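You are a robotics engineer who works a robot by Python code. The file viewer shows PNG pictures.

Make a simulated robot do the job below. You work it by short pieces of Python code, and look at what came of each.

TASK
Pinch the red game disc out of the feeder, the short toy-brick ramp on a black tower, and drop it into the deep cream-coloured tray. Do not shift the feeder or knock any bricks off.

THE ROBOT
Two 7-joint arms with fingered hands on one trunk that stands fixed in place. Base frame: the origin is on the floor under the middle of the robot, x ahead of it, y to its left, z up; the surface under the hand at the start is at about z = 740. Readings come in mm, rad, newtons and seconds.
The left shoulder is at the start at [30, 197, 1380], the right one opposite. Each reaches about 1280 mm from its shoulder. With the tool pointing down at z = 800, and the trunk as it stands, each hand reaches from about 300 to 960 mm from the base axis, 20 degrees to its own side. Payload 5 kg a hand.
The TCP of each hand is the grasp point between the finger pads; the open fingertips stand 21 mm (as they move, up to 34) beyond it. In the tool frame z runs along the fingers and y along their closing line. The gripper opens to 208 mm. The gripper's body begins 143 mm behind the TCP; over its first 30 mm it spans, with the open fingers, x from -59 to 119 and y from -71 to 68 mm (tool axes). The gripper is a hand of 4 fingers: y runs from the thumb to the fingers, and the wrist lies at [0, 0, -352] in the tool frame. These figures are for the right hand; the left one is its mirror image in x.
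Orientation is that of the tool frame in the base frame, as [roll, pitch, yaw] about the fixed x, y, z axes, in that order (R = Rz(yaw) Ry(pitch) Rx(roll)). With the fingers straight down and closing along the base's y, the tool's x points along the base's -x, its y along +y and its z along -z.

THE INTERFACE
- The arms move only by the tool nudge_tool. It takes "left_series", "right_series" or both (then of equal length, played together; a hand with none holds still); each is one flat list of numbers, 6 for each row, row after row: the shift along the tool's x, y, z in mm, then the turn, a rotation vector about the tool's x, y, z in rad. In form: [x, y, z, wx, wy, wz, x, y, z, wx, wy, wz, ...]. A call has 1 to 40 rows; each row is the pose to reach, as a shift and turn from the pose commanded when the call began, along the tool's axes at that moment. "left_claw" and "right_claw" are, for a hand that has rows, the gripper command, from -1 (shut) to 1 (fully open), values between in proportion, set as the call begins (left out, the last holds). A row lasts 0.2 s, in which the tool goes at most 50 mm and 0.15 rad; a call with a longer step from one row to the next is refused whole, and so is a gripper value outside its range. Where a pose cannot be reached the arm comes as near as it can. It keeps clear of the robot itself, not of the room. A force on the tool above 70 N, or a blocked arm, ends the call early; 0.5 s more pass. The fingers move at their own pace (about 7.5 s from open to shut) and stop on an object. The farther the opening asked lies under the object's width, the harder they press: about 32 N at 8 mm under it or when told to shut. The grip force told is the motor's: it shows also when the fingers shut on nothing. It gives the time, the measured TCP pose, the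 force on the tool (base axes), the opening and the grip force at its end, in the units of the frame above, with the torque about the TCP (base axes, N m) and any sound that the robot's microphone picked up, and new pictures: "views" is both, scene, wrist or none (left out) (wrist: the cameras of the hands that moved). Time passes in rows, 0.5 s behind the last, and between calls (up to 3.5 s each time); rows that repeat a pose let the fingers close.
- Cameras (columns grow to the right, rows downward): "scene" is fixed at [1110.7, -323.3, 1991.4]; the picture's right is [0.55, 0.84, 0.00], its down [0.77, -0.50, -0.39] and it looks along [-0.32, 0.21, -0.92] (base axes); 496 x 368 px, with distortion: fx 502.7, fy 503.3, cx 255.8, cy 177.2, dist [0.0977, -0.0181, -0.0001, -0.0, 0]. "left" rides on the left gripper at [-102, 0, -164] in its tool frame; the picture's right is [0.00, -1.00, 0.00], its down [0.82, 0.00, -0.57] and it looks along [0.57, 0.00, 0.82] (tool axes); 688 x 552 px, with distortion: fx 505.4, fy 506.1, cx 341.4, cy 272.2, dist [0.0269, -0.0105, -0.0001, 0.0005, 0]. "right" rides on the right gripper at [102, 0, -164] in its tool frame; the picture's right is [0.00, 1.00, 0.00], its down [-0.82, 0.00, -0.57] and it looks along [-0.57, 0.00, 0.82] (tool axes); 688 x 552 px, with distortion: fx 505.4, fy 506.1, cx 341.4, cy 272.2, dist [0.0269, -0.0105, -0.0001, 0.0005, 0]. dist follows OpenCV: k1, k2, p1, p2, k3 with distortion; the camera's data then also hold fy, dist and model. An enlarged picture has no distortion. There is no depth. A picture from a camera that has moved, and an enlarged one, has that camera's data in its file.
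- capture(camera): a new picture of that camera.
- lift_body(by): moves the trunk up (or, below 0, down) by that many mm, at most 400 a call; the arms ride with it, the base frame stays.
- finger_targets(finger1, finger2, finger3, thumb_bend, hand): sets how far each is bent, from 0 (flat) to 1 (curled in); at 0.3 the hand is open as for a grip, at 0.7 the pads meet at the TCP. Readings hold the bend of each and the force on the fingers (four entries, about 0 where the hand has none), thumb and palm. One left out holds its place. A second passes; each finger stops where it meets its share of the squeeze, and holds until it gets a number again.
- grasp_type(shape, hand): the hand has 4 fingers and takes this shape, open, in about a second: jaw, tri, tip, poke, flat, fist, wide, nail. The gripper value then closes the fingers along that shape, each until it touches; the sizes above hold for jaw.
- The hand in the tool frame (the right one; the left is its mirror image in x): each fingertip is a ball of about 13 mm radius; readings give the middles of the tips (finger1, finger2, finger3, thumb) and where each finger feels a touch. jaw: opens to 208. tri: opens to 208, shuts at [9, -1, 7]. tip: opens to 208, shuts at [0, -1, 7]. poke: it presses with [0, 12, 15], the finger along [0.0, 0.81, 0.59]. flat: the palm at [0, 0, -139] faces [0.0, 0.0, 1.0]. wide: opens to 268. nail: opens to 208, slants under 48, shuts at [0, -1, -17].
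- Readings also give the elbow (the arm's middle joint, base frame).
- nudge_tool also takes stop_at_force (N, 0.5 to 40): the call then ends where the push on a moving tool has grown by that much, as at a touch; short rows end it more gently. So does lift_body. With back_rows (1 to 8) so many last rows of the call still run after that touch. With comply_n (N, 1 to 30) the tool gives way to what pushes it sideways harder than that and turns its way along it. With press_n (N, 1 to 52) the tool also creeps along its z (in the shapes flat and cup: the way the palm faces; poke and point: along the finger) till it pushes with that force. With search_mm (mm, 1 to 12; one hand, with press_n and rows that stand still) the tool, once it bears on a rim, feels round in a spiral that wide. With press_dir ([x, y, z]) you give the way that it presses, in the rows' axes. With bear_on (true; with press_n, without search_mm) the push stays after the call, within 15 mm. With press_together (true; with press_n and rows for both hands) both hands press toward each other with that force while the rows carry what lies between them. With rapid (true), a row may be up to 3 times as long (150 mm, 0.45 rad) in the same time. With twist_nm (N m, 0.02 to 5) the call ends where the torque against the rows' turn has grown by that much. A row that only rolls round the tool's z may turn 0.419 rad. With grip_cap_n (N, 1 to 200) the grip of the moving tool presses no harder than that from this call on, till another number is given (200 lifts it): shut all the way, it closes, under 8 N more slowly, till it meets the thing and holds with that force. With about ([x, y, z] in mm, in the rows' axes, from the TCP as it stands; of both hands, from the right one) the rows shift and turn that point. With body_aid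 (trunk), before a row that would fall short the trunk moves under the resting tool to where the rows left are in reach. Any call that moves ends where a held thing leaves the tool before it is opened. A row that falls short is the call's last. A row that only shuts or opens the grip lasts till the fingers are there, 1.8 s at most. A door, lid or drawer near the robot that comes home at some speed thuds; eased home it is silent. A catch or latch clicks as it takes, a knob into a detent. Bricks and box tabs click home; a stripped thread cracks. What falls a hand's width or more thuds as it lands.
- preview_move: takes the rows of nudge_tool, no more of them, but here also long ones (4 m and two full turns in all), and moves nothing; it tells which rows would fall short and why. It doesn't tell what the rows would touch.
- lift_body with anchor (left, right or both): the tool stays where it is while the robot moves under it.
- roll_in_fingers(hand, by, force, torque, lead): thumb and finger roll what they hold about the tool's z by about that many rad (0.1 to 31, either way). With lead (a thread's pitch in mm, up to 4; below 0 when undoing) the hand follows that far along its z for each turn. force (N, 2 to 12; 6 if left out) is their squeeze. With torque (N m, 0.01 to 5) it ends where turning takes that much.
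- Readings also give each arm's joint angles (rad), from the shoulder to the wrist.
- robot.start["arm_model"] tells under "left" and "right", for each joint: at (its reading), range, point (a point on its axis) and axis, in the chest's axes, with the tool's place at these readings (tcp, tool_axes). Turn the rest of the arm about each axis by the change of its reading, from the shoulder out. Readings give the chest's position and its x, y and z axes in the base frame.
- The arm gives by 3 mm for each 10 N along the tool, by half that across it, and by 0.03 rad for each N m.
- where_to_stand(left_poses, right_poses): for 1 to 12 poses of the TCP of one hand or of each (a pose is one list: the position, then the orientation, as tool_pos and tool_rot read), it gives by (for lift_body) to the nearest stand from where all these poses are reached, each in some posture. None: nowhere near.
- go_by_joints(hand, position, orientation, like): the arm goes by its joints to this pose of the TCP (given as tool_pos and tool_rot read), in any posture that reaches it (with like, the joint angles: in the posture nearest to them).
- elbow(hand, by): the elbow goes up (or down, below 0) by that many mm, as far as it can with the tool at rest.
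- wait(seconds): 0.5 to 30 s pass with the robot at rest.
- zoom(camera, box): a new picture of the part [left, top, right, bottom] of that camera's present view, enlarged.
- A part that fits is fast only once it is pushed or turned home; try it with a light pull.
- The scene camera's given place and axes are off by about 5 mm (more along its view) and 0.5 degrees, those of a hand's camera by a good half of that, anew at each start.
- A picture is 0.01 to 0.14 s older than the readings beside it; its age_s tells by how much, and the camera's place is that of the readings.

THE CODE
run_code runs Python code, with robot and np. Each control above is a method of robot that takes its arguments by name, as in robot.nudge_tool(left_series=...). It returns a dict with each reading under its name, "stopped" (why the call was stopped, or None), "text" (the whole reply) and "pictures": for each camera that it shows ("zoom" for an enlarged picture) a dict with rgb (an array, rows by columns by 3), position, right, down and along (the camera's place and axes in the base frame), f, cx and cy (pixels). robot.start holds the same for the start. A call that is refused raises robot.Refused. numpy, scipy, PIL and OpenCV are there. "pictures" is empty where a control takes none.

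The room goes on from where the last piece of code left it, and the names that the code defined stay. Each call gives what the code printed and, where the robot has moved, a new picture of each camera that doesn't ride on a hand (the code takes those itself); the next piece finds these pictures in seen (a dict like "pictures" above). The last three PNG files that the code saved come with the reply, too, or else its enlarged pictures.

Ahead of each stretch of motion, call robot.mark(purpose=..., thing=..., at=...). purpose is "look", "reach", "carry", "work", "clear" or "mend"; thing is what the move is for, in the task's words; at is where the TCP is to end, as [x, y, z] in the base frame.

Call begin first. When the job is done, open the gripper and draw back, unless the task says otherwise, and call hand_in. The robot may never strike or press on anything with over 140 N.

Request:
begin()

```text
The code runs in /workdir/runs/start0.
time_s: 0.0
left_tool_pos: [709.4, 250.8, 1039.4]
left_tool_rot: [3.14, -0.001, -3.141]
left_force: [0.3, 0.8, -0.3]
left_torque: [-0.02, 0.01, 0.01]
left_gripper_width: 208.1
left_grip_force: 0.0
left_shape: jaw
left_bend: [0.3, 0.3, 0.3, 0.3]
left_finger forces: [0.0, 0.1, 0.0, 0.0, 0.0, 0.0]
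left_fingertips: [[-36.9, 117.4, 8.1], [0.9, 116.4, 7.1], [36.7, 117.3, 7.5], [0.1, -119.5, 6.2]]
left_joint angles: [-0.136, 0.737, -0.284, 1.688, -0.243, 0.723, 1.677]
left_elbow: [377.1, 275.0, 1699.1]
right_tool_pos: [711.1, -363.5, 1034.4]
right_tool_rot: [3.141, -0.001, -3.141]
right_force: [-0.2, 0.4, -0.2]
right_torque: [-0.01, -0.03, -0.05]
right_gripper_width: 208.1
right_grip_force: 0.1
right_shape: jaw
right_bend: [0.3, 0.3, 0.3, 0.3]
right_finger forces: [0.0, 0.0, 0.0, 0.0, 0.0, 0.0]
right_fingertips: [[37.3, 116.0, 8.7], [0.1, 115.9, 9.0], [-37.2, 115.4, 8.7], [-0.2, -119.1, 5.9]]
right_joint angles: [0.15, 0.702, -0.101, 1.627, -0.398, 0.773, -1.515]
right_elbow: [365.9, -365.6, 1676.5]
trunk travel left (down, up): [-232.0, 258.0]
chest position: [6.3, 1.4, 1378.3]
chest axes: [[1.0, -0.0002, -0.0045], [0.0002, 1.0, 0.0004], [0.0045, -0.0004, 1.0]]
at 0 s; pictures: scene
```

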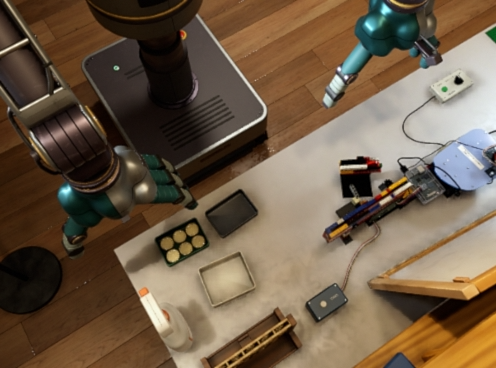

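```python
from PIL import Image
import cv2
def save(p,n): Image.fromarray(p['rgb']).save(n)
r=robot.zoom(camera='scene',box=[315,135,415,215]); zs=r['pictures']['zoom']; save(zs,'a.png')
print(r['text']); print({k:v for k,v in zs.items() if k!='rgb'}, zs['rgb'].shape)
r=robot.capture(camera='left'); L0=r['pictures']['left']; save(L0,'b.png')
print({k:v for k,v in L0.items() if k!='rgb'})
r=robot.capture(camera='right'); R0=r['pictures']['right']; save(R0,'c.png')
print(robot.start.keys()); print(robot.start['arm_model'])
```

```text
4.63 times; it has an f, cx and cy of its own
{'position': array([1110.7, -323.3, 1991.4]), 'right': array([0.5458, 0.8379, 0.    ]), 'down': array([ 0.7724, -0.5031, -0.3876]), 'along': array([-0.3248,  0.2115, -0.9218]), 'f': 2325.6, 'cx': -253.5, 'cy': 194.6, 'age_s': 0.066} (369, 496, 3)
{'position': array([ 811.9,  253.1, 1204.5]), 'right': array([ 4.1e-03, -1.0e+00, -2.0e-04]), 'down': array([-0.8202, -0.0034,  0.5721]), 'along': array([-0.572 , -0.0021, -0.8202]), 'f': 505.4, 'cx': 341.4, 'cy': 272.2, 'fy': 506.1, 'dist': array([ 0.0269, -0.0105, -0.0001,  0.0005,  0.    ]), 'model': 'radial', 'age_s': 0.041}
dict_keys(['stopped', 'text', 'time_s', 'left_tool_pos', 'left_tool_rot', 'left_force', 'left_torque', 'left_gripper_width', 'left_grip_force', 'left_shape', 'left_bend', 'left_finger forces', 'left_fingertips', 'left_joint angles', 'left_elbow', 'right_tool_pos', 'right_tool_rot', 'right_force', 'right_torque', 'right_gripper_width', 'right_grip_force', 'right_shape', 'right_bend', 'right_finger forces', 'right_fingertips', 'right_joint angles', 'right_elbow', 'trunk travel left (down, up)', 'chest position', 'chest axes', 'pictures', 'arm_model'])
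{'left': {'at': [-0.13579, 0.73566, -0.28414, 1.68861, -0.24243, 0.72187, 1.67656], 'range': [[-2.25147, 2.25147], [-1.46608, 2.05949], [-2.56563, 2.56563], [0.03491, 2.56563], [-2.86234, 2.86234], [-2.00713, 2.00713], [-3.00197, 3.00197]], 'point': [[24.6, 136.3, -165.4], [23.8, 197.4, 1.8], [118.8, 221.7, 106.6], [372.5, 276.1, 322.6], [498.3, 273.2, 245.2], [697.4, 252.1, 21.4], [698.0, 252.0, -48.6]], 'axis': [[-0.0042, 0.3433, 0.9392], [0.1369, 0.9306, -0.3395], [-0.6617, -0.1691, -0.7305], [-0.0752, 0.9843, -0.1598], [-0.6631, 0.0703, 0.7453], [0.1058, 0.9944, 0.0004], [-0.0081, 0.0005, 1.0]], 'slides': [False, False, False, False, False, False, False], 'tcp': [700.3, 251.9, -330.7], 'tool_axes': [[-1.0, 0.0002, -0.0081], [0.0002, 1.0, -0.0005], [0.0081, -0.0005, -1.0]]}, 'right': {'at': [0.14975, 0.70162, -0.1021, 1.62612, -0.39794, 0.77301, -1.51582], 'range': [[-2.25147, 2.25147], [-1.46608, 2.05949], [-2.56563, 2.56563], [0.03491, 2.56563], [-2.86234, 2.86234], [-2.00713, 2.00713], [-3.00197, 3.00197]], 'point': [[24.6, -135.4, -165.3], [23.8, -196.4, 1.9], [115.0, -246.9, 100.6], [359.5, -364.0, 301.8], [487.9, -373.7, 229.4], [699.0, -362.3, 16.1], [699.6, -362.3, -53.9]], 'axis': [[0.0042, 0.3426, -0.9395], [0.1477, 0.929, 0.3394], [0.6351, -0.3521, 0.6875], [0.2242, 0.9358, 0.2722], [0.703, 0.0382, -0.7102], [-0.0549, 0.9985, -0.0007], [0.008, -0.0002, -1.0]], 'slides': [False, False, False, False, False, False, False], 'tcp': [701.8, -362.3, -336.0], 'tool_axes': [[-1.0, 0.0001, -0.008], [0.0001, 1.0, -0.0003], [0.008, -0.0002, -1.0]]}}
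at 0 s; pictures: a.png, b.png, c.png
```

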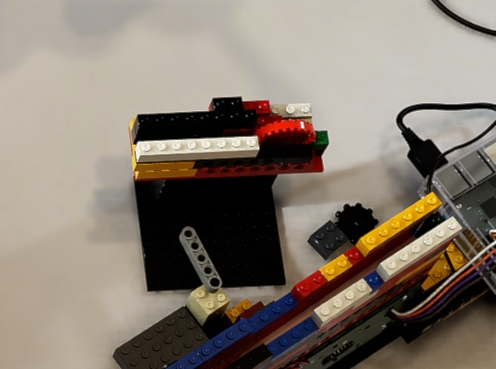

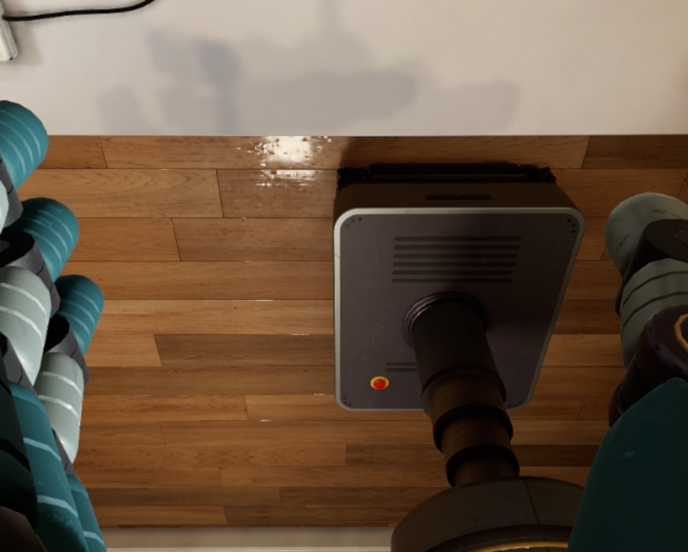

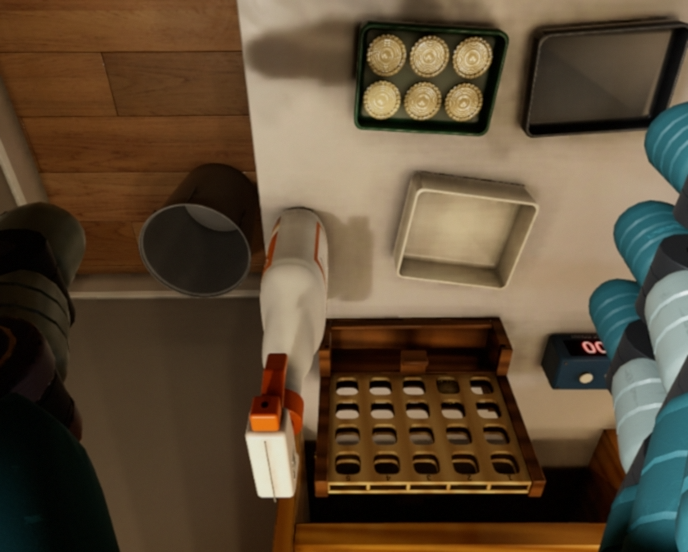

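```python
r=robot.zoom(camera='scene',box=[333,145,393,190]); z1=r['pictures']['zoom']
print(r['text'])
Image.fromarray(z1['rgb']).resize((1240,922),Image.BICUBIC).save('a.png')
print({k:v for k,v in z1.items() if k!='rgb'}, z1['rgb'].shape)
r=robot.zoom(camera='scene',box=[300,100,496,260]); z2=r['pictures']['zoom']; Image.fromarray(z2['rgb']).resize((z2['rgb'].shape[1]*2,z2['rgb'].shape[0]*2),Image.BICUBIC).save('b.png')
r=robot.zoom(camera='scene',box=[130,180,370,368]); z3=r['pictures']['zoom']; Image.fromarray(z3['rgb']).resize((z3['rgb'].shape[1]*2,z3['rgb'].shape[0]*2),Image.BICUBIC).save('c.png')
print({k:v for k,v in R0.items() if k!='rgb'})
```

```text
8.22 times; it has an f, cx and cy of its own
{'position': array([1110.7, -323.3, 1991.4]), 'right': array([0.5458, 0.8379, 0.    ]), 'down': array([ 0.7724, -0.5031, -0.3876]), 'along': array([-0.3248,  0.2115, -0.9218]), 'f': 4132.5, 'cx': -628.6, 'cy': 263.6, 'age_s': 0.066} (369, 496, 3)
{'position': array([ 607.1, -363.1, 1197.3]), 'right': array([5.1e-03, 1.0e+00, 1.0e-04]), 'down': array([ 0.8207, -0.0042,  0.5714]), 'along': array([ 0.5714, -0.0029, -0.8207]), 'f': 505.4, 'cx': 341.4, 'cy': 272.2, 'fy': 506.1, 'dist': array([ 0.0269, -0.0105, -0.0001,  0.0005,  0.    ]), 'model': 'radial', 'age_s': 0.028}
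at 0 s; pictures: a.png, b.png, c.png
```

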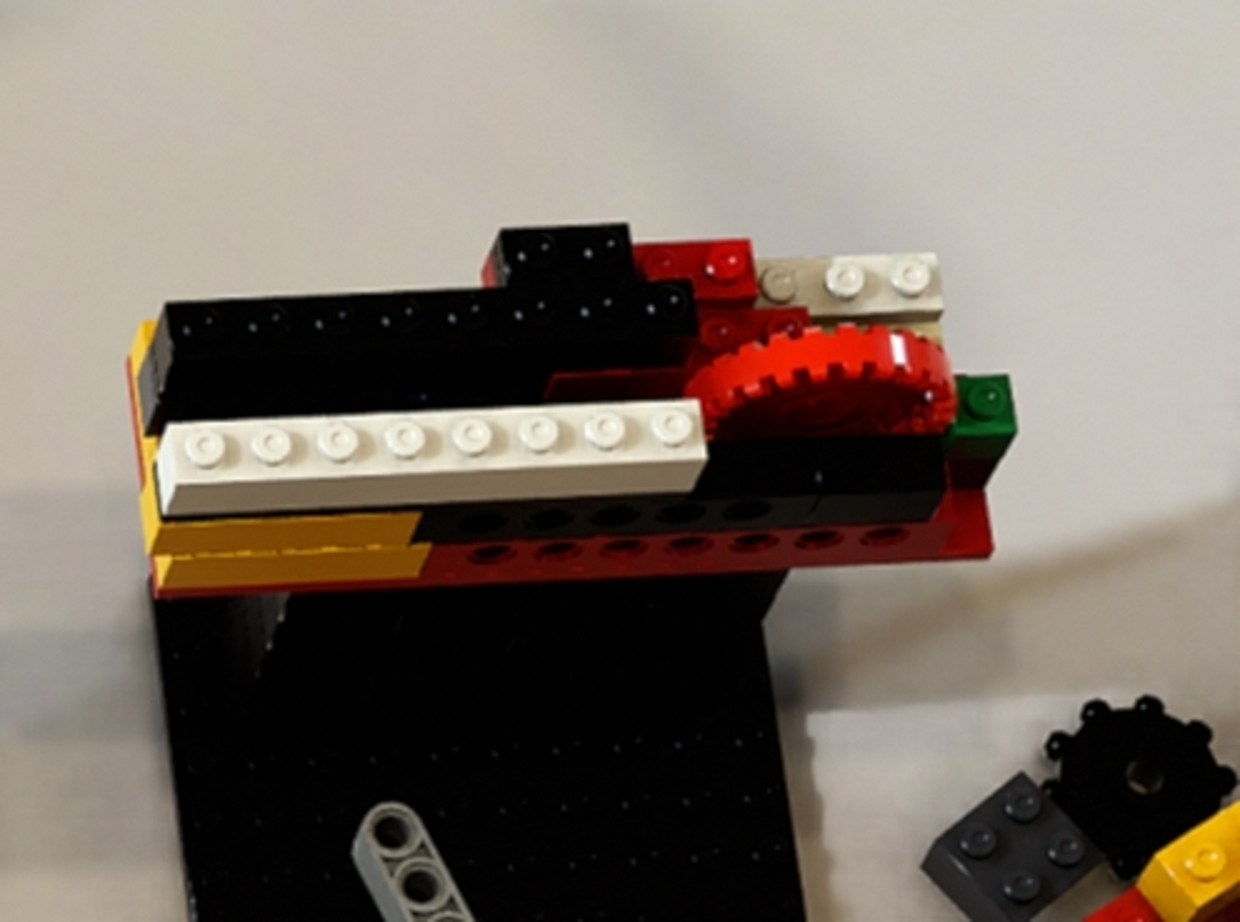

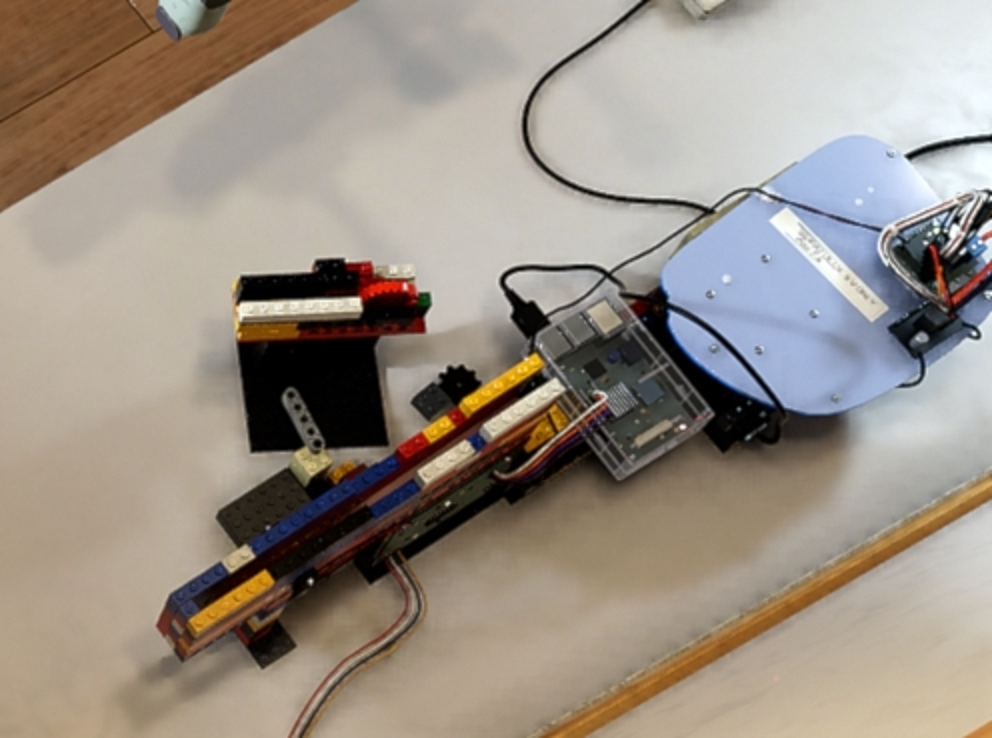

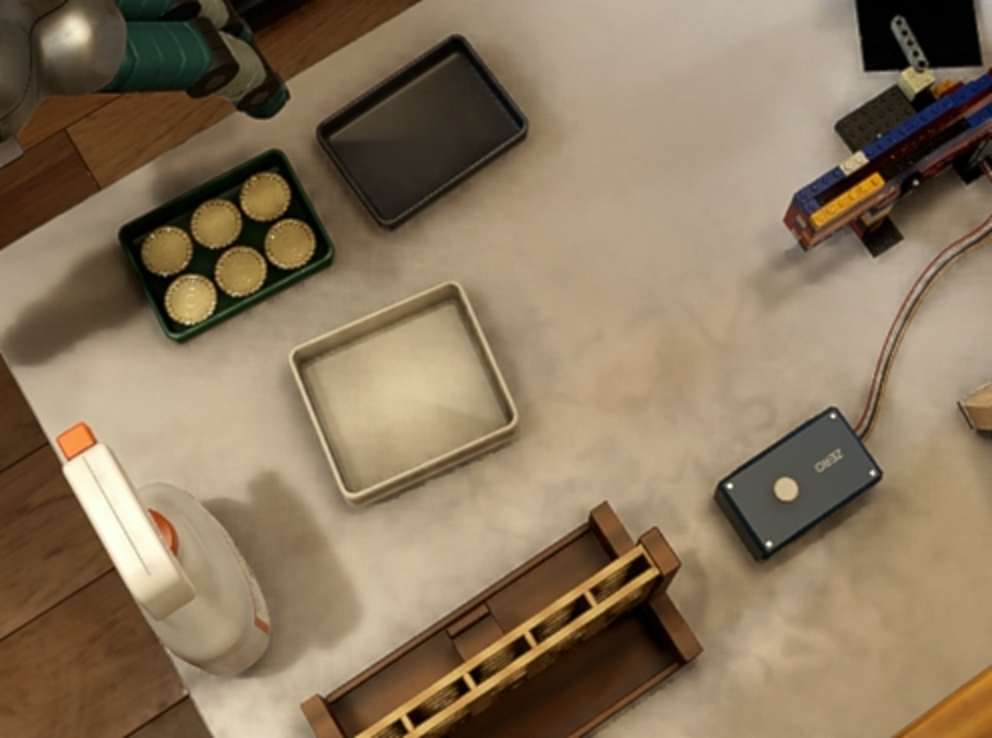

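```python
def ray(p,u,v,s=1.0):
    u=(u+0.5)/s-0.5; v=(v+0.5)/s-0.5
    if 'dist' in p and p['dist'] is not None:
        K=np.array([[p['f'],0,p['cx']],[0,p.get('fy',p['f']),p['cy']],[0,0,1]])
        x,y=cv2.undistortPoints(np.array([[[u,v]]],float),K,np.array(p['dist'],float))[0,0]
    else:
        x=(u-p['cx'])/p['f']; y=(v-p['cy'])/p['f']
    d=np.array(p['along'])+x*np.array(p['right'])+y*np.array(p['down'])
    return np.array(p['position'],float),d
def atz(p,u,v,z,s=1.0):
    o,d=ray(p,u,v,s); return o+d*(z-o[2])/d[2]
def proj(p,X,s=1.0):
    X=np.atleast_2d(X)-np.array(p['position'])
    c=np.stack([X@p['right'],X@p['down'],X@p['along']],1)
    if 'dist' in p and p['dist'] is not None:
        K=np.array([[p['f'],0,p['cx']],[0,p.get('fy',p['f']),p['cy']],[0,0,1]])
        uv=cv2.projectPoints(c,np.zeros(3),np.zeros(3),K,np.array(p['dist'],float))[0][:,0]
    else:
        uv=c[:,:2]/c[:,2:]*p['f']+[p['cx'],p['cy']]
    return (uv+0.5)*s-0.5
def tri(rays):
    A=np.zeros((3,3));b=np.zeros(3)
    for o,d in rays:
        d=d/np.linalg.norm(d);M=np.eye(3)-np.outer(d,d);A+=M;b+=M@o
    X=np.linalg.solve(A,b)
    return X,[np.linalg.norm(np.cross(X-o,d/np.linalg.norm(d))) for o,d in rays]
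np.set_printoptions(precision=3,suppress=True)
print('plate',atz(z2,250,450,743,2),atz(z2,388,445,743,2), np.linalg.norm(atz(z2,250,450,743,2)-atz(z2,388,445,743,2)))
print('plate',atz(zs,147,291,742),atz(zs,285,285,742))
for z in (800,820,840,860,880,900):
    a=atz(z1,204,449,z,2.5);b=atz(z1,672,427,z,2.5)
    print(z,a,b,np.linalg.norm(a-b),np.degrees(np.arctan2(*(b-a)[1::-1])),atz(z1,835,345,z,2.5))
# tray
for (u,v),(u2,v2) in [((290,355),(415,171)),((457,282),(526,182)),((520,423),(537,205)),((350,503),(397,273))]:
    print(atz(z3,u,v,780,2))
for uv in [(415,171),(526,182),(537,205),(503,288),(397,273),(420,185)]:
    print(uv,atz(R0,*uv,780),atz(R0,*uv,740))
r=robot.zoom(camera='scene',box=[325,140,405,205]); z4=r['pictures']['zoom']
im=(255*(z4['rgb']/255.)**0.45).astype(np.uint8)
Image.fromarray(im).resize((im.shape[1]*3,im.shape[0]*3),Image.BICUBIC).save('a.png')
```

```text
plate [844.656 123.47  743.   ] [885.335 191.515 743.   ] 79.27658892067957
plate [845.879 122.902 742.   ] [886.131 191.417 742.   ]
800 [788.963 153.448 800.   ] [818.787 204.803 800.   ] 59.38756102497486 59.854580754190614 [821.048 229.125 800.   ]
820 [794.364 145.444 820.   ] [823.688 195.938 820.   ] 58.39062362317913 59.85458075419073 [825.911 219.851 820.   ]
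840 [799.765 137.441 840.   ] [828.588 187.073 840.   ] 57.39368622138333 59.85458075419066 [830.773 210.578 840.   ]
860 [805.166 129.438 860.   ] [833.488 178.207 860.   ] 56.39674881958746 59.85458075419067 [835.635 201.304 860.   ]
880 [810.567 121.435 880.   ] [838.389 169.342 880.   ] 55.399811417791746 59.85458075419066 [840.498 192.03  880.   ]
900 [815.968 113.432 900.   ] [843.289 160.477 900.   ] 54.40287401599598 59.85458075419073 [845.36  182.757 900.   ]
[ 810.412 -294.49   780.   ]
[ 827.577 -184.802  780.   ]
[ 921.493 -199.483  780.   ]
[ 905.995 -309.631  780.   ]
(415, 171) [ 789.394 -299.137  780.   ] [ 806.868 -293.005  740.   ]
(526, 182) [ 800.651 -199.546  780.   ] [ 819.204 -183.869  740.   ]
(537, 205) [ 823.579 -184.839  780.   ] [ 844.33  -167.751  740.   ]
(503, 288) [ 918.216 -199.002  780.   ] [ 948.037 -183.273  740.   ]
(397, 273) [ 898.909 -308.607  780.   ] [ 926.88  -303.384  740.   ]
(420, 185) [ 802.822 -293.593  780.   ] [ 821.583 -286.931  740.   ]
at 0 s; pictures: a.png
```

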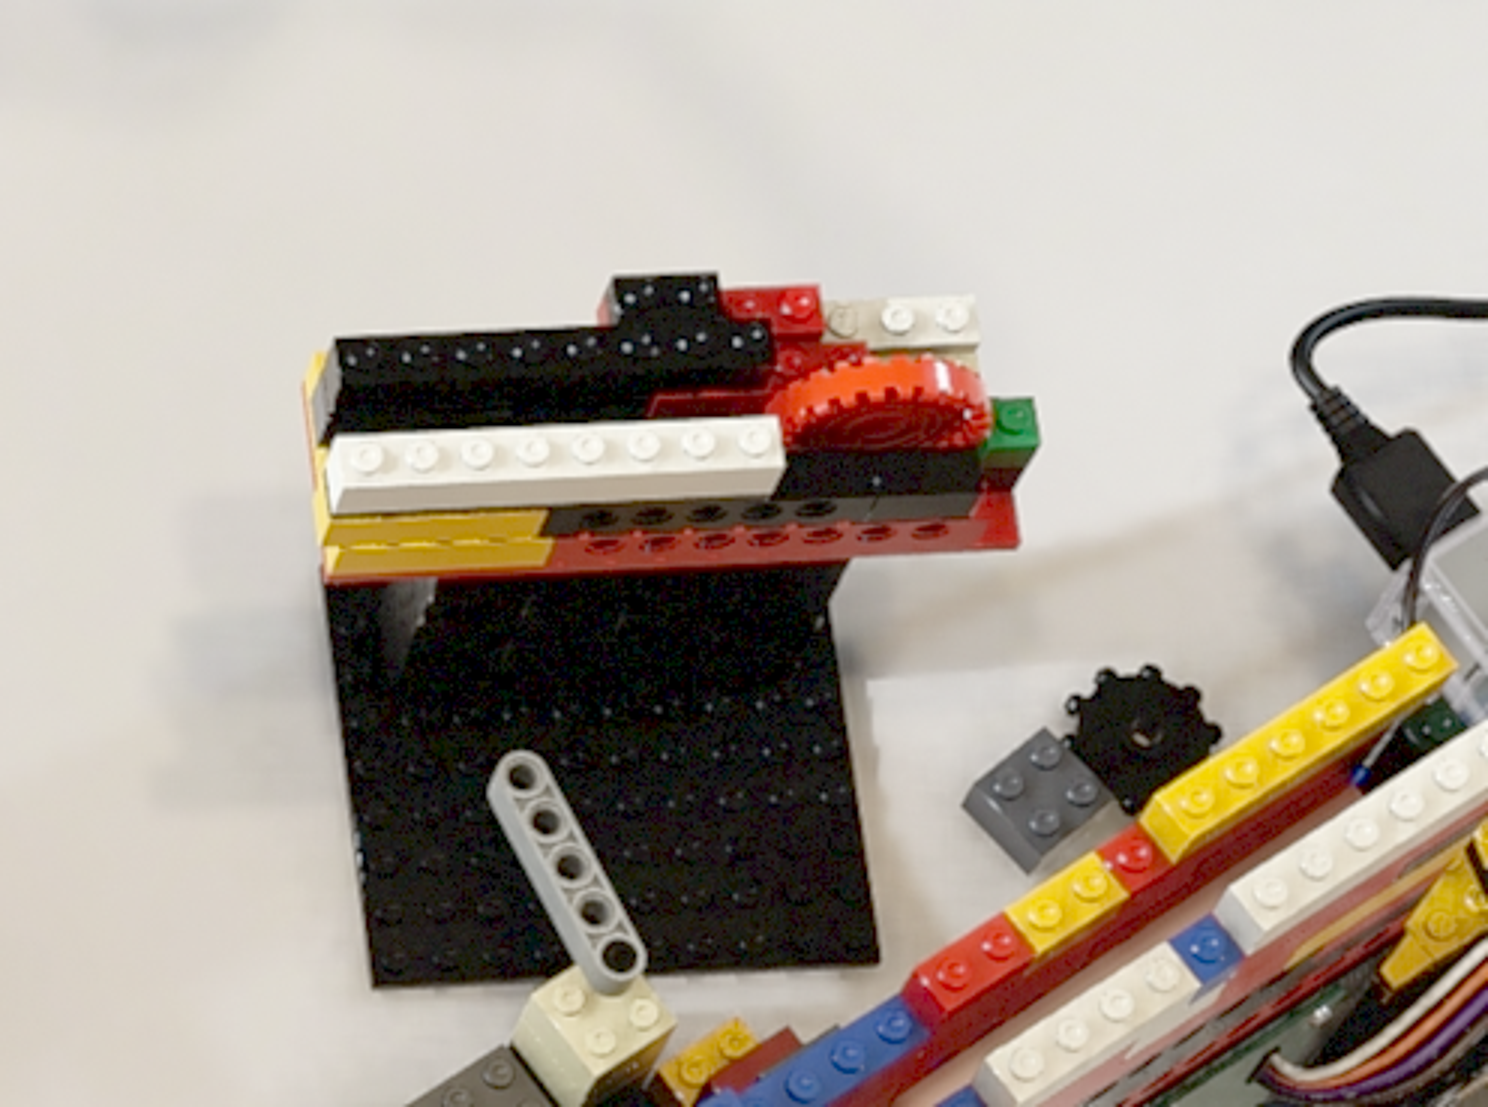

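```python
from scipy.spatial.transform import Rotation as Ro, Slerp
def Rof(rpy): return Ro.from_euler('xyz',rpy).as_matrix()
Rdown=np.diag([-1.,1,-1])
def Rz(d): return Ro.from_euler('z',d,degrees=True).as_matrix()
cmd={'p':np.array(robot.start['left_tool_pos'],float),'R':Rof(robot.start['left_tool_rot'])}
def rows_for(poses):
    out=[]
    for p,R in poses:
        out+=list(cmd['R'].T@(np.array(p)-cmd['p']))+list(Ro.from_matrix(cmd['R'].T@R).as_rotvec())
    return [float(x) for x in out]
def line(p1,R1,n,ease=True):
    rv=Ro.from_matrix(cmd['R'].T@R1).as_rotvec(); out=[]
    for i in range(1,n+1):
        t=i/n; s=(1-np.cos(np.pi*t))/2 if ease else t
        out.append((cmd['p']+s*(np.array(p1)-cmd['p']),cmd['R']@Ro.from_rotvec(rv*s).as_matrix()))
    return out
Rg=Rz(59.5)@Rdown
Rt=Ro.from_rotvec(np.radians(20)*np.array([-0.94,-0.34,0])).as_matrix()@Rz(20)@Rdown
print(Rt[:,2])
r=robot.preview_move(left_series=rows_for([((838,196,950),Rg),((838,196,855),Rg),((838,196,930),Rg),((850,-100,900),Rt),((864,-245,790),Rt)]))
print(r['text'])
```

```text
[ 0.116 -0.322 -0.94 ]
every row is in reach
left fingertips at the last pose, as now bent (base frame): [[861.0, -132.0, 745.0], [826.0, -144.0, 745.0], [792.0, -157.0, 745.0], [902.0, -353.0, 828.0]]
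at 0 s; pictures: scene
```

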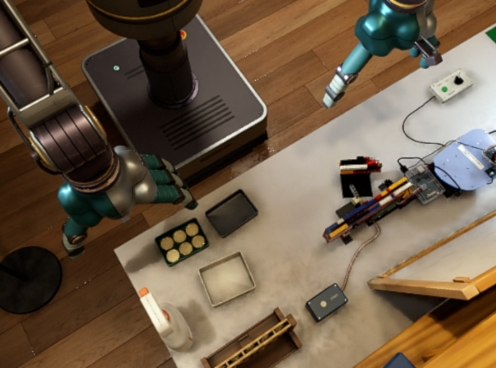

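```python
def go(poses,**kw):
    r=robot.nudge_tool(left_series=rows_for(poses),**kw)
    if r['stopped'] is None:
        cmd['p']=np.array(poses[-1][0],float); cmd['R']=poses[-1][1]
    else:
        cmd['p']=np.array(r['left_tool_pos'],float); cmd['R']=Rof(r['left_tool_rot'])
    print('\n'.join(l for l in r['text'].split('\n') if not l.startswith('right_')))
    return r
robot.mark(purpose='reach',thing='red game disc',at=[838,196,950])
r=robot.grasp_type(shape='nail',hand='left')
print(r['left_fingertips'],r['left_bend'])
r1=go(line((838,196,950),Rg,28),left_claw=-0.70,views='wrist')
L1=r1['pictures']['left']; save(L1,'a.png')
```

```text
[[-37.4, 161.6, -18.0], [0.9, 116.4, 7.1], [36.6, 161.9, -17.5], [0.1, -119.5, 6.2]] [0.01, 0.3, 0.01, 0.22]
time_s: 7.7
left_tool_pos: [838.3, 197.6, 952.1]
left_tool_rot: [3.138, 0.0, -2.1]
left_force: [1.4, 0.1, -0.2]
left_torque: [0.01, -0.04, 0.01]
left_gripper_width: 32.7
left_grip_force: 0.0
left_shape: nail
left_bend: [0.0, 0.7, 0.0, 0.54]
left_finger forces: [0.1, 0.0, 0.1, 0.0, 0.1, 0.0]
left_fingertips: [[-36.5, 165.0, -19.6], [-0.6, 27.9, -15.4], [36.8, 164.8, -19.9], [0.5, -31.1, -18.3]]
left_joint angles: [-0.232, 1.129, -0.487, 1.215, 0.113, 0.848, 2.545]
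left_elbow: [474.3, 176.7, 1568.1]
left joints allow a turn about the tool's z of: [6.109, -0.873]
trunk travel left (down, up): [-232.0, 258.0]
chest position: [7.1, -1.4, 1378.7]
chest axes: [[1.0, 0.0, -0.0049], [0.0, 1.0, 0.0008], [0.0049, -0.0008, 1.0]]
at 8 s; pictures: scene, a.png
```

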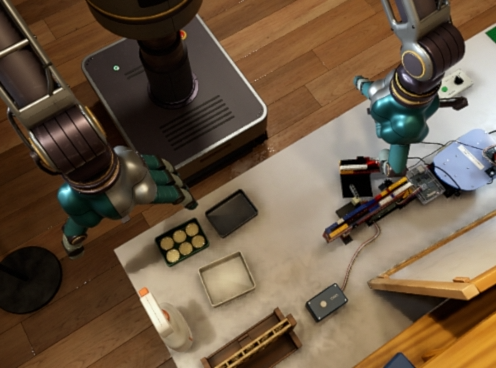

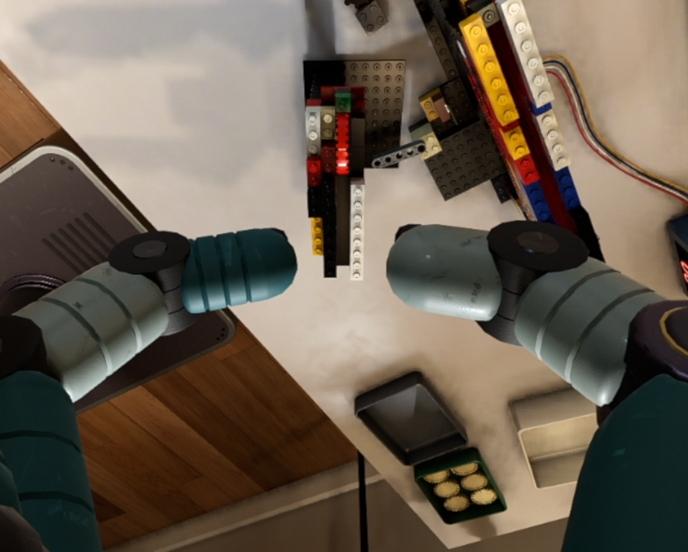

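```python
def zm(cam,box,name,s=2,g=0.7):
    z=robot.zoom(camera=cam,box=box)['pictures']['zoom']
    im=(255*(z['rgb']/255.)**g).astype(np.uint8)
    Image.fromarray(im).resize((int(im.shape[1]*s),int(im.shape[0]*s)),Image.BICUBIC).save(name)
    print({k:v for k,v in z.items() if k!='rgb'}, z['rgb'].shape)
    return z
za=zm('left',[275,80,405,200],'a.png')
zb=zm('left',[220,150,470,330],'b.png')
zc=zm('scene',[335,115,425,190],'c.png')
```

```text
{'position': array([ 889.2,  286.1, 1116.9]), 'right': array([ 0.865, -0.502, -0.003]), 'down': array([-0.412, -0.712,  0.569]), 'along': array([-0.288, -0.491, -0.822]), 'f': 2323.0, 'cx': 350.4, 'cy': 878.7, 'age_s': 0.024} (548, 688, 3)
{'position': array([ 889.2,  286.1, 1116.9]), 'right': array([ 0.865, -0.502, -0.003]), 'down': array([-0.412, -0.712,  0.569]), 'along': array([-0.288, -0.491, -0.822]), 'f': 1393.4, 'cx': 334.1, 'cy': 362.3, 'age_s': 0.024} (548, 688, 3)
{'position': array([1110.7, -323.3, 1991.4]), 'right': array([0.546, 0.838, 0.   ]), 'down': array([ 0.772, -0.503, -0.388]), 'along': array([-0.325,  0.211, -0.922]), 'f': 2484.1, 'cx': -360.7, 'cy': 305.5, 'age_s': 0.049} (369, 496, 3)
at 8 s; pictures: a.png, b.png, c.png
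```

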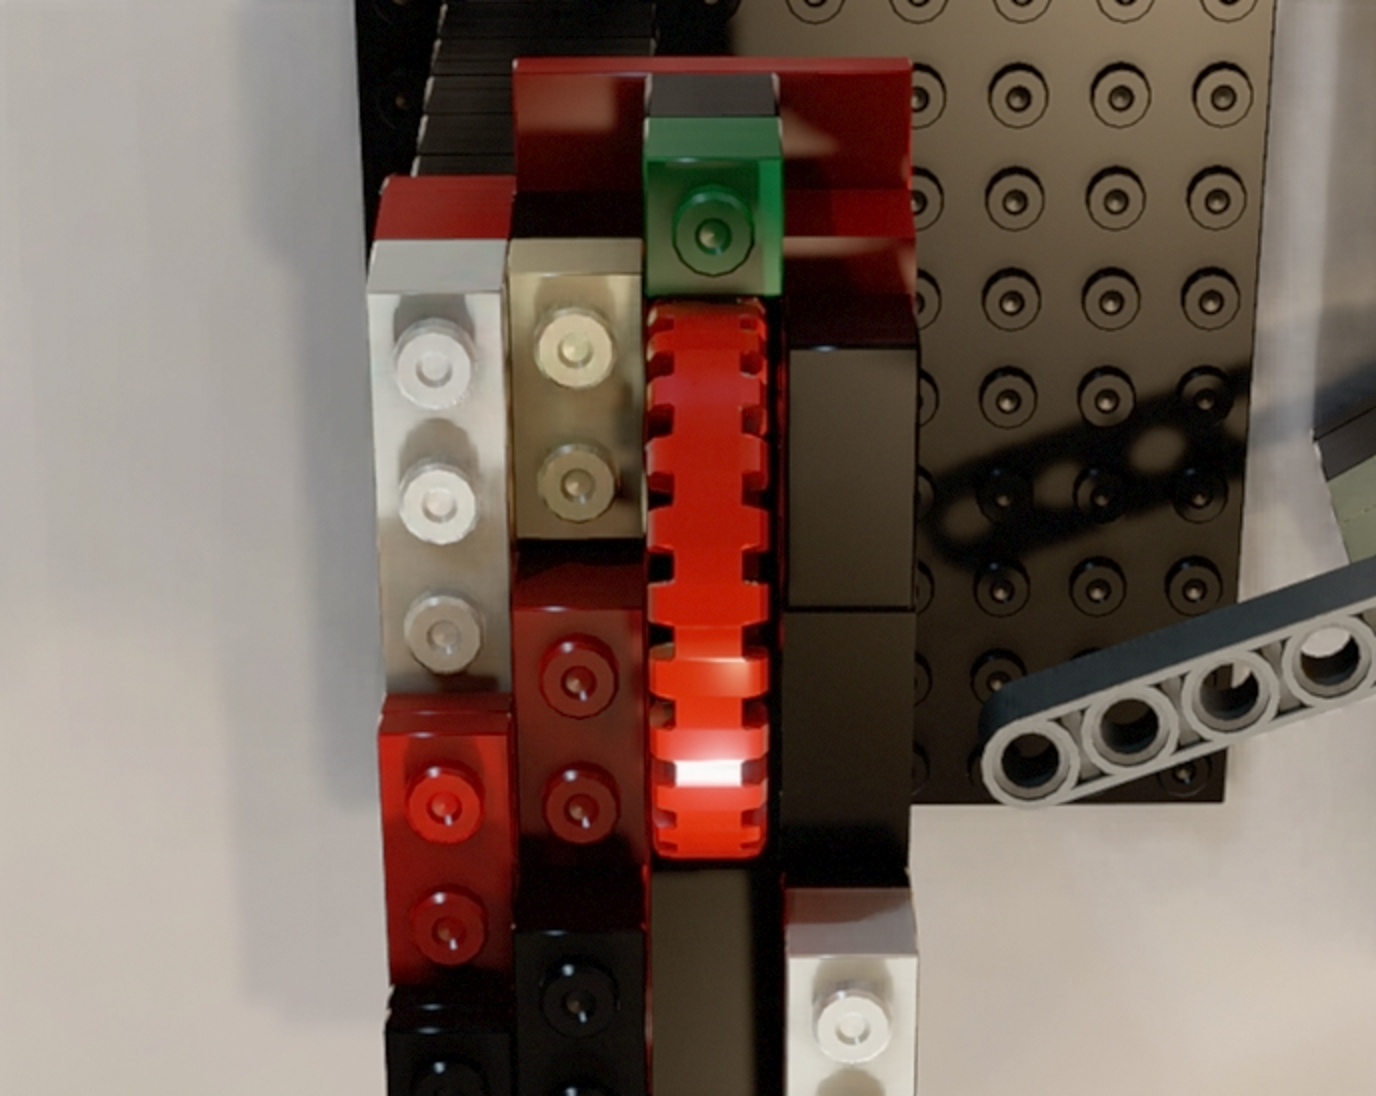

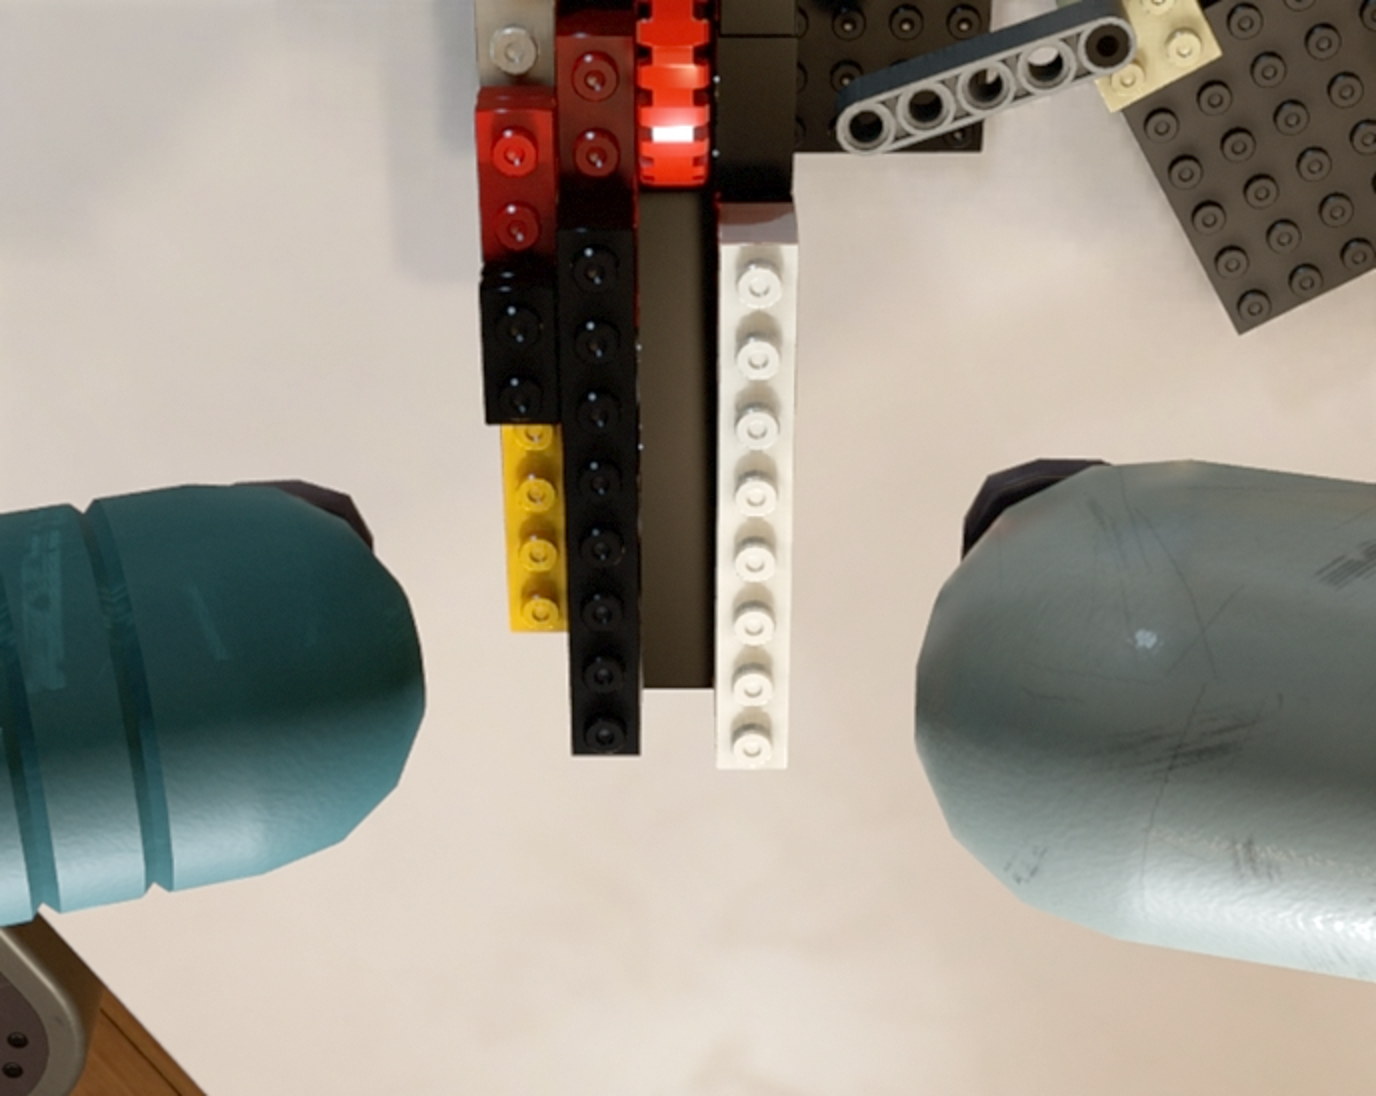

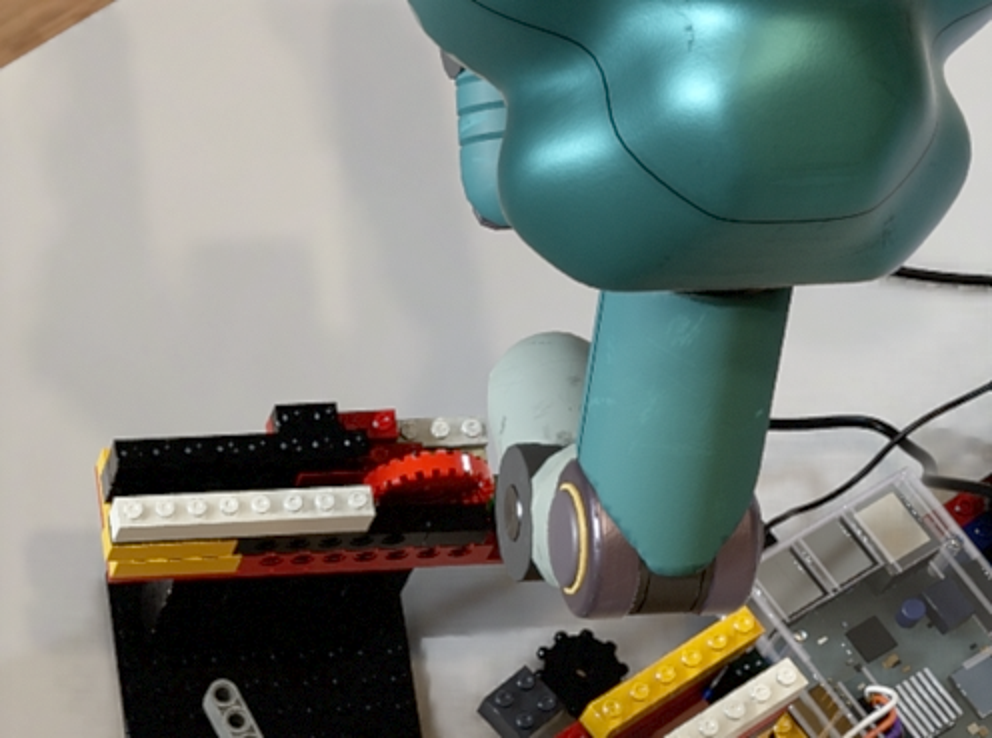

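```python
C={}
for i,(a,b) in enumerate(zip([(204,449),(271,445),(338,441),(404,439),(471,436),(538,433),(604,430),(671,427)],[(751,747),(752,688),(753,627),(754,562),(755,497),(756,429),(757,360),(759,287)])):
    C['w%d'%i]=(a,zb,b)
C.update(green=((986,399),za,(713,236)),ww1=((911,276),za,(434,369)),ww2=((844,280),za,(438,505)),tan=((778,283),za,(442,636)),r1=((727,265),za,(445,806)),r2=((660,266),za,(449,931)),rw1=((785,325),za,(579,683)),rw2=((718,330),za,(582,809)),blk=((667,303),za,(577,1003)),wc1=((699,399),za,(786,955)),wc2=((708,457),za,(917,953)),tile=((945,487),za,(917,347)),plate=((993,553),za,(911,70)))
U=np.array([np.cos(np.radians(59.7)),np.sin(np.radians(59.7)),0]);V=np.cross([0,0,1],U)
P={}
for k,(a,z,b) in C.items():
    X,e=tri([ray(z1,*a,2.5),ray(z,*b,2)]);P[k]=X
    d=X-np.array([838.3,197.6,0])
    print(k,X,np.round(e[0],2),'u,v',round(d@U,1),round(d@V,1))
print(np.linalg.norm(P['w7']-P['w0']))
# fingertips as predicted in hand camera
Rm=Rof(r1['left_tool_rot']);pm=np.array(r1['left_tool_pos'])
for i in (1,3):
    X=pm+Rm@np.array(r1['left_fingertips'][i]); print(X,proj(zb,X,2),proj(zc,X,2), 13*2*zb['f']/np.linalg.norm(X-zb['position']))
```

```text
w0 [806.604 127.87  863.753] 0.41 u,v -76.2 -7.8
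w1 [810.606 134.818 863.94 ] 0.41 u,v -68.2 -7.8
w2 [814.607 141.774 864.11 ] 0.42 u,v -60.2 -7.7
w3 [818.606 148.683 863.778] 0.41 u,v -52.2 -7.7
w4 [822.635 155.609 863.854] 0.37 u,v -44.2 -7.7
w5 [826.663 162.576 863.828] 0.34 u,v -36.1 -7.6
w6 [830.629 169.436 863.821] 0.32 u,v -28.2 -7.6
w7 [834.714 176.401 863.798] 0.35 u,v -20.1 -7.6
green [848.895 217.315 848.928] 0.28 u,v 22.4 0.8
ww1 [831.354 219.213 850.419] 0.27 u,v 15.2 16.9
ww2 [827.232 212.184 850.121] 0.25 u,v 7.0 16.9
tan [823.154 205.229 850.054] 0.26 u,v -1.1 16.9
r1 [819.546 198.312 857.047] 0.15 u,v -8.8 16.6
r2 [815.379 191.371 857.138] 0.28 u,v -16.9 16.6
rw1 [829.562 200.172 854.986] 0.53 u,v -2.2 8.8
rw2 [825.547 193.144 854.584] 0.51 u,v -10.3 8.8
blk [821.434 186.037 863.813] 0.25 u,v -18.5 8.7
wc1 [833.364 181.99  862.631] 0.36 u,v -16.0 -3.6
wc2 [840.073 178.193 862.666] 0.46 u,v -15.9 -11.3
tile [855.658 205.84  849.036] 0.56 u,v 15.9 -10.8
plate [861.076 214.683 828.678] 0.37 u,v 26.2 -11.0
56.08487342321596
[814.567 212.175 967.6  ] [[252.165 701.237]] [[515.771 175.047]] 198.45479063149196
[864.95  181.435 970.288] [[1167.321  742.382]] [[551.231 400.204]] 199.31621585541222
at 8 s; pictures: none, as the robot has not moved
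```

```python
from scipy.optimize import least_squares
O=np.array([838.3,197.6,0])
def W(u,v,z): return O+u*U+v*V+np.array([0,0,z])
th=np.linspace(0,2*np.pi,721)
def circ(u,v,z,r): return np.array([W(u+r*np.cos(t),v,z+r*np.sin(t)) for t in th])
def res(x):
    u,v,z,r,t=x
    a=proj(za,circ(u,v,z,r),2); n=proj(z1,circ(u,v-t/2,z,r),2.5); f=proj(z1,circ(u,v+t/2,z,r),2.5)
    top=lambda vv:proj(za,W(u+r*.36,vv,z+r*.93),2)[0,0]
    return [a[:,1].min()-299,a[:,1].max()-858,top(v+t/2)-647,top(v-t/2)-768,(f[:,1].min()-323),0.5*(n[:,0].max()-957),0.3*(f[:,0].min()-685)]
s=least_squares(res,[2,0.8,848,16,7]);print(s.x,s.fun)
u,v,z,r_,t=s.x
im=np.array(Image.fromarray(z1['rgb']).resize((1240,922),Image.BICUBIC))
for vv in (v-t/2,v+t/2): cv2.polylines(im,[proj(z1,circ(u,vv,z,r_),2.5).astype(np.int32)],True,(0,255,255),1)
Image.fromarray(im[200:600,600:1100]).resize((1000,800)).save('a.png')
zd=zm('scene',[335,62,375,92],'b.png')
ze=zm('scene',[405,50,465,95],'c.png')
```

```text
[  2.258   0.819 849.495  16.099   6.838] [ 0.478  0.144 -0.753 -0.094  1.774  2.78  -0.177]
{'position': array([1110.7, -323.3, 1991.4]), 'right': array([0.546, 0.838, 0.   ]), 'down': array([ 0.772, -0.503, -0.388]), 'along': array([-0.325,  0.211, -0.922]), 'f': 6210.2, 'cx': -968.5, 'cy': 1411.4, 'age_s': 0.049} (369, 496, 3)
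{'position': array([1110.7, -323.3, 1991.4]), 'right': array([0.546, 0.838, 0.   ]), 'down': array([ 0.772, -0.503, -0.388]), 'along': array([-0.325,  0.211, -0.922]), 'f': 4155.4, 'cx': -1209.4, 'cy': 1035.1, 'age_s': 0.049} (369, 496, 3)
at 8 s; pictures: a.png, b.png, c.png
```

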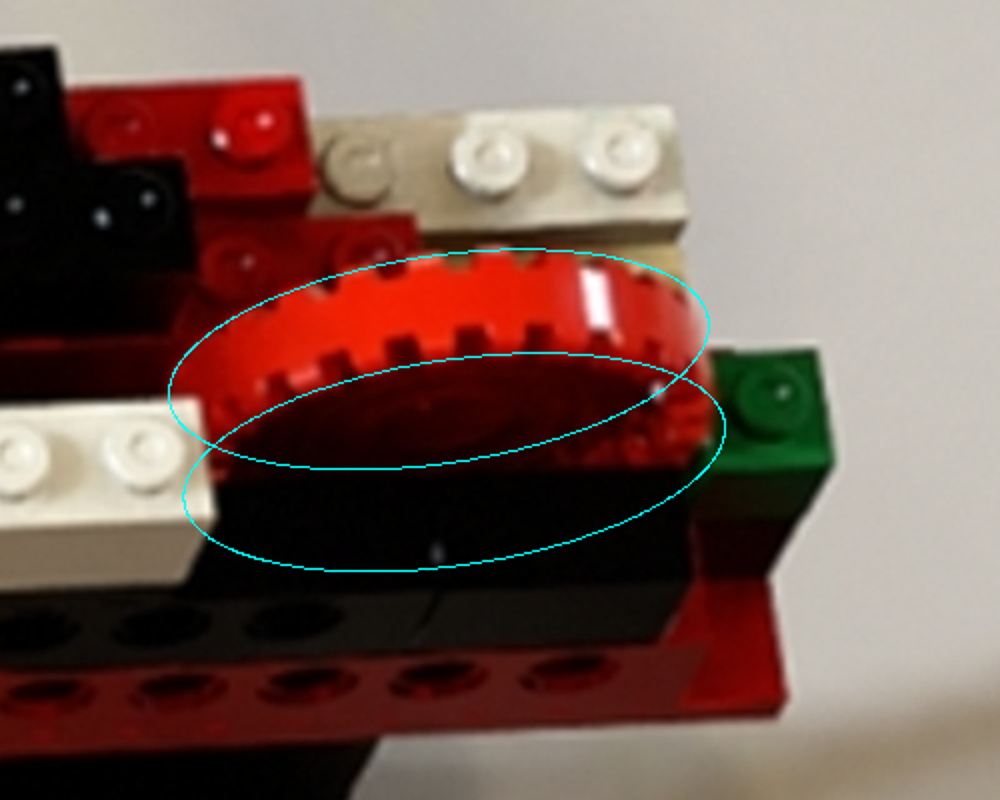

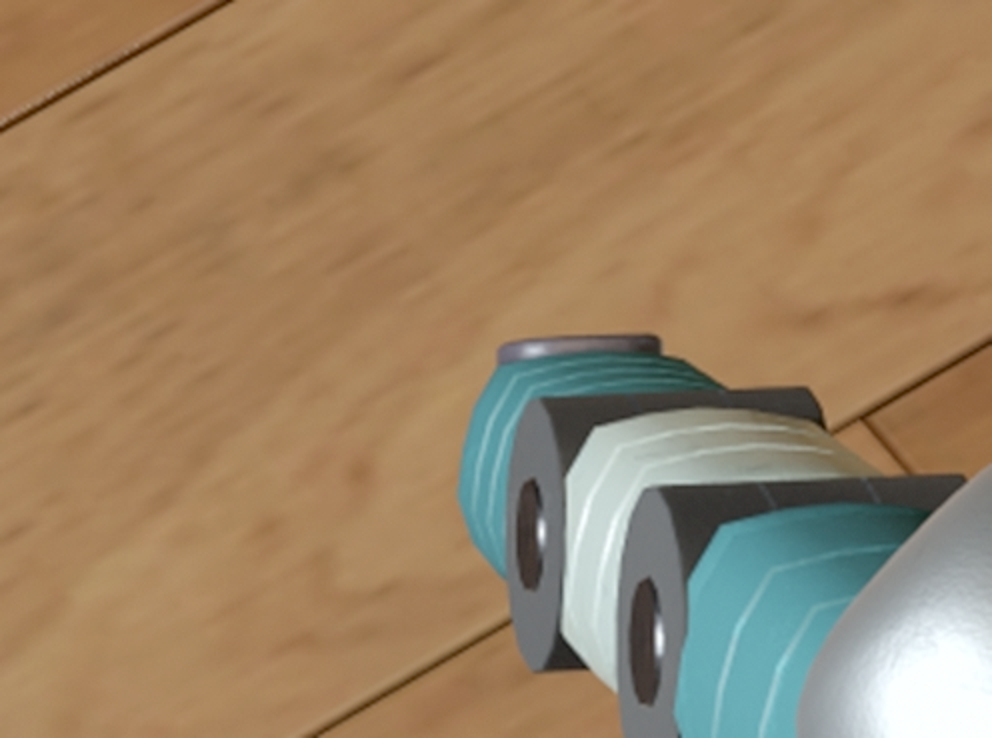

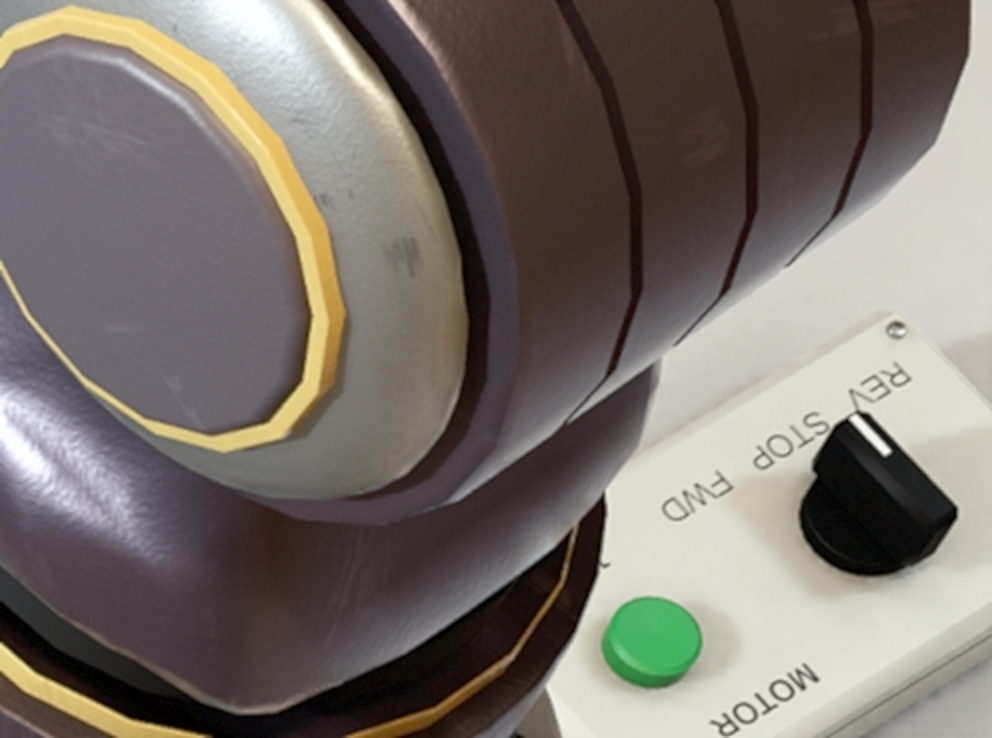

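```python
def uvz(X): d=X-O; return np.array([d@U,d@V,X[2]])
Xt,e=tri([ray(zc,553,397,2),ray(zb,1156,703,2)]);print(uvz(Xt),e)
o,d=ray(zb,227,684,2)
for t in (176,178,180,182,184):
    X=o+d*t;print(t,uvz(X),proj(zc,X,2))
T=[]
for i in range(3):
    r=robot.capture(camera='left')
    print([k for k in r.keys()][:6])
    break
for i in (1,3): print(uvz(pm+Rm@np.array(r1['left_fingertips'][i])))
print(uvz(pm),uvz(cmd['p']),uvz(za['position']))
zf=zm('scene',[393,120,453,165],'a.png')
for X in (Xt,o+d*180): print(proj(zf,X,2), 2*zf['f']/((X-zf['position'])@zf['along']))
zg=zm('left',[215,205,325,305],'b.png',s=1.5,g=0.5)
zh=zm('left',[370,205,490,320],'c.png',s=1.5,g=0.5)
```

```text
[  0.818 -30.062 968.387] [np.float64(0.5871401283743639), np.float64(0.5871401283744772)]
176 [  4.04   28.767 970.754] [[533.04  164.497]]
178 [  2.926  29.086 969.093] [[526.398 166.854]]
180 [  1.812  29.405 967.432] [[519.774 169.205]]
182 [  0.698  29.724 965.771] [[513.17 171.55]]
184 [ -0.417  30.043 964.111] [[506.583 173.887]]
['stopped', 'text', 'taken', 'pictures']
[  0.61   27.844 967.6  ]
[ -0.511 -31.165 970.288]
[  0.    0.  952.1] [ -1.533  -0.548 950.   ] [ 102.091    0.704 1116.9  ]
{'position': array([1110.7, -323.3, 1991.4]), 'right': array([0.546, 0.838, 0.   ]), 'down': array([ 0.772, -0.503, -0.388]), 'along': array([-0.325,  0.211, -0.922]), 'f': 4147.7, 'cx': -1115.4, 'cy': 467.5, 'age_s': 0.049} (369, 496, 3)
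[[-101.013  580.901]] 7.34082673831578
[[-158.747  197.001]] 7.188655266864076
{'position': array([ 889.2,  286.1, 1116.9]), 'right': array([ 0.865, -0.502, -0.003]), 'down': array([-0.412, -0.712,  0.569]), 'along': array([-0.288, -0.491, -0.822]), 'f': 2773.5, 'cx': 735.4, 'cy': 367.8, 'age_s': 0.024} (548, 688, 3)
{'position': array([ 889.2,  286.1, 1116.9]), 'right': array([ 0.865, -0.502, -0.003]), 'down': array([-0.412, -0.712,  0.569]), 'along': array([-0.288, -0.491, -0.822]), 'f': 2411.8, 'cx': -78.0, 'cy': 319.9, 'age_s': 0.024} (548, 688, 3)
at 8 s; pictures: a.png, b.png, c.png
```

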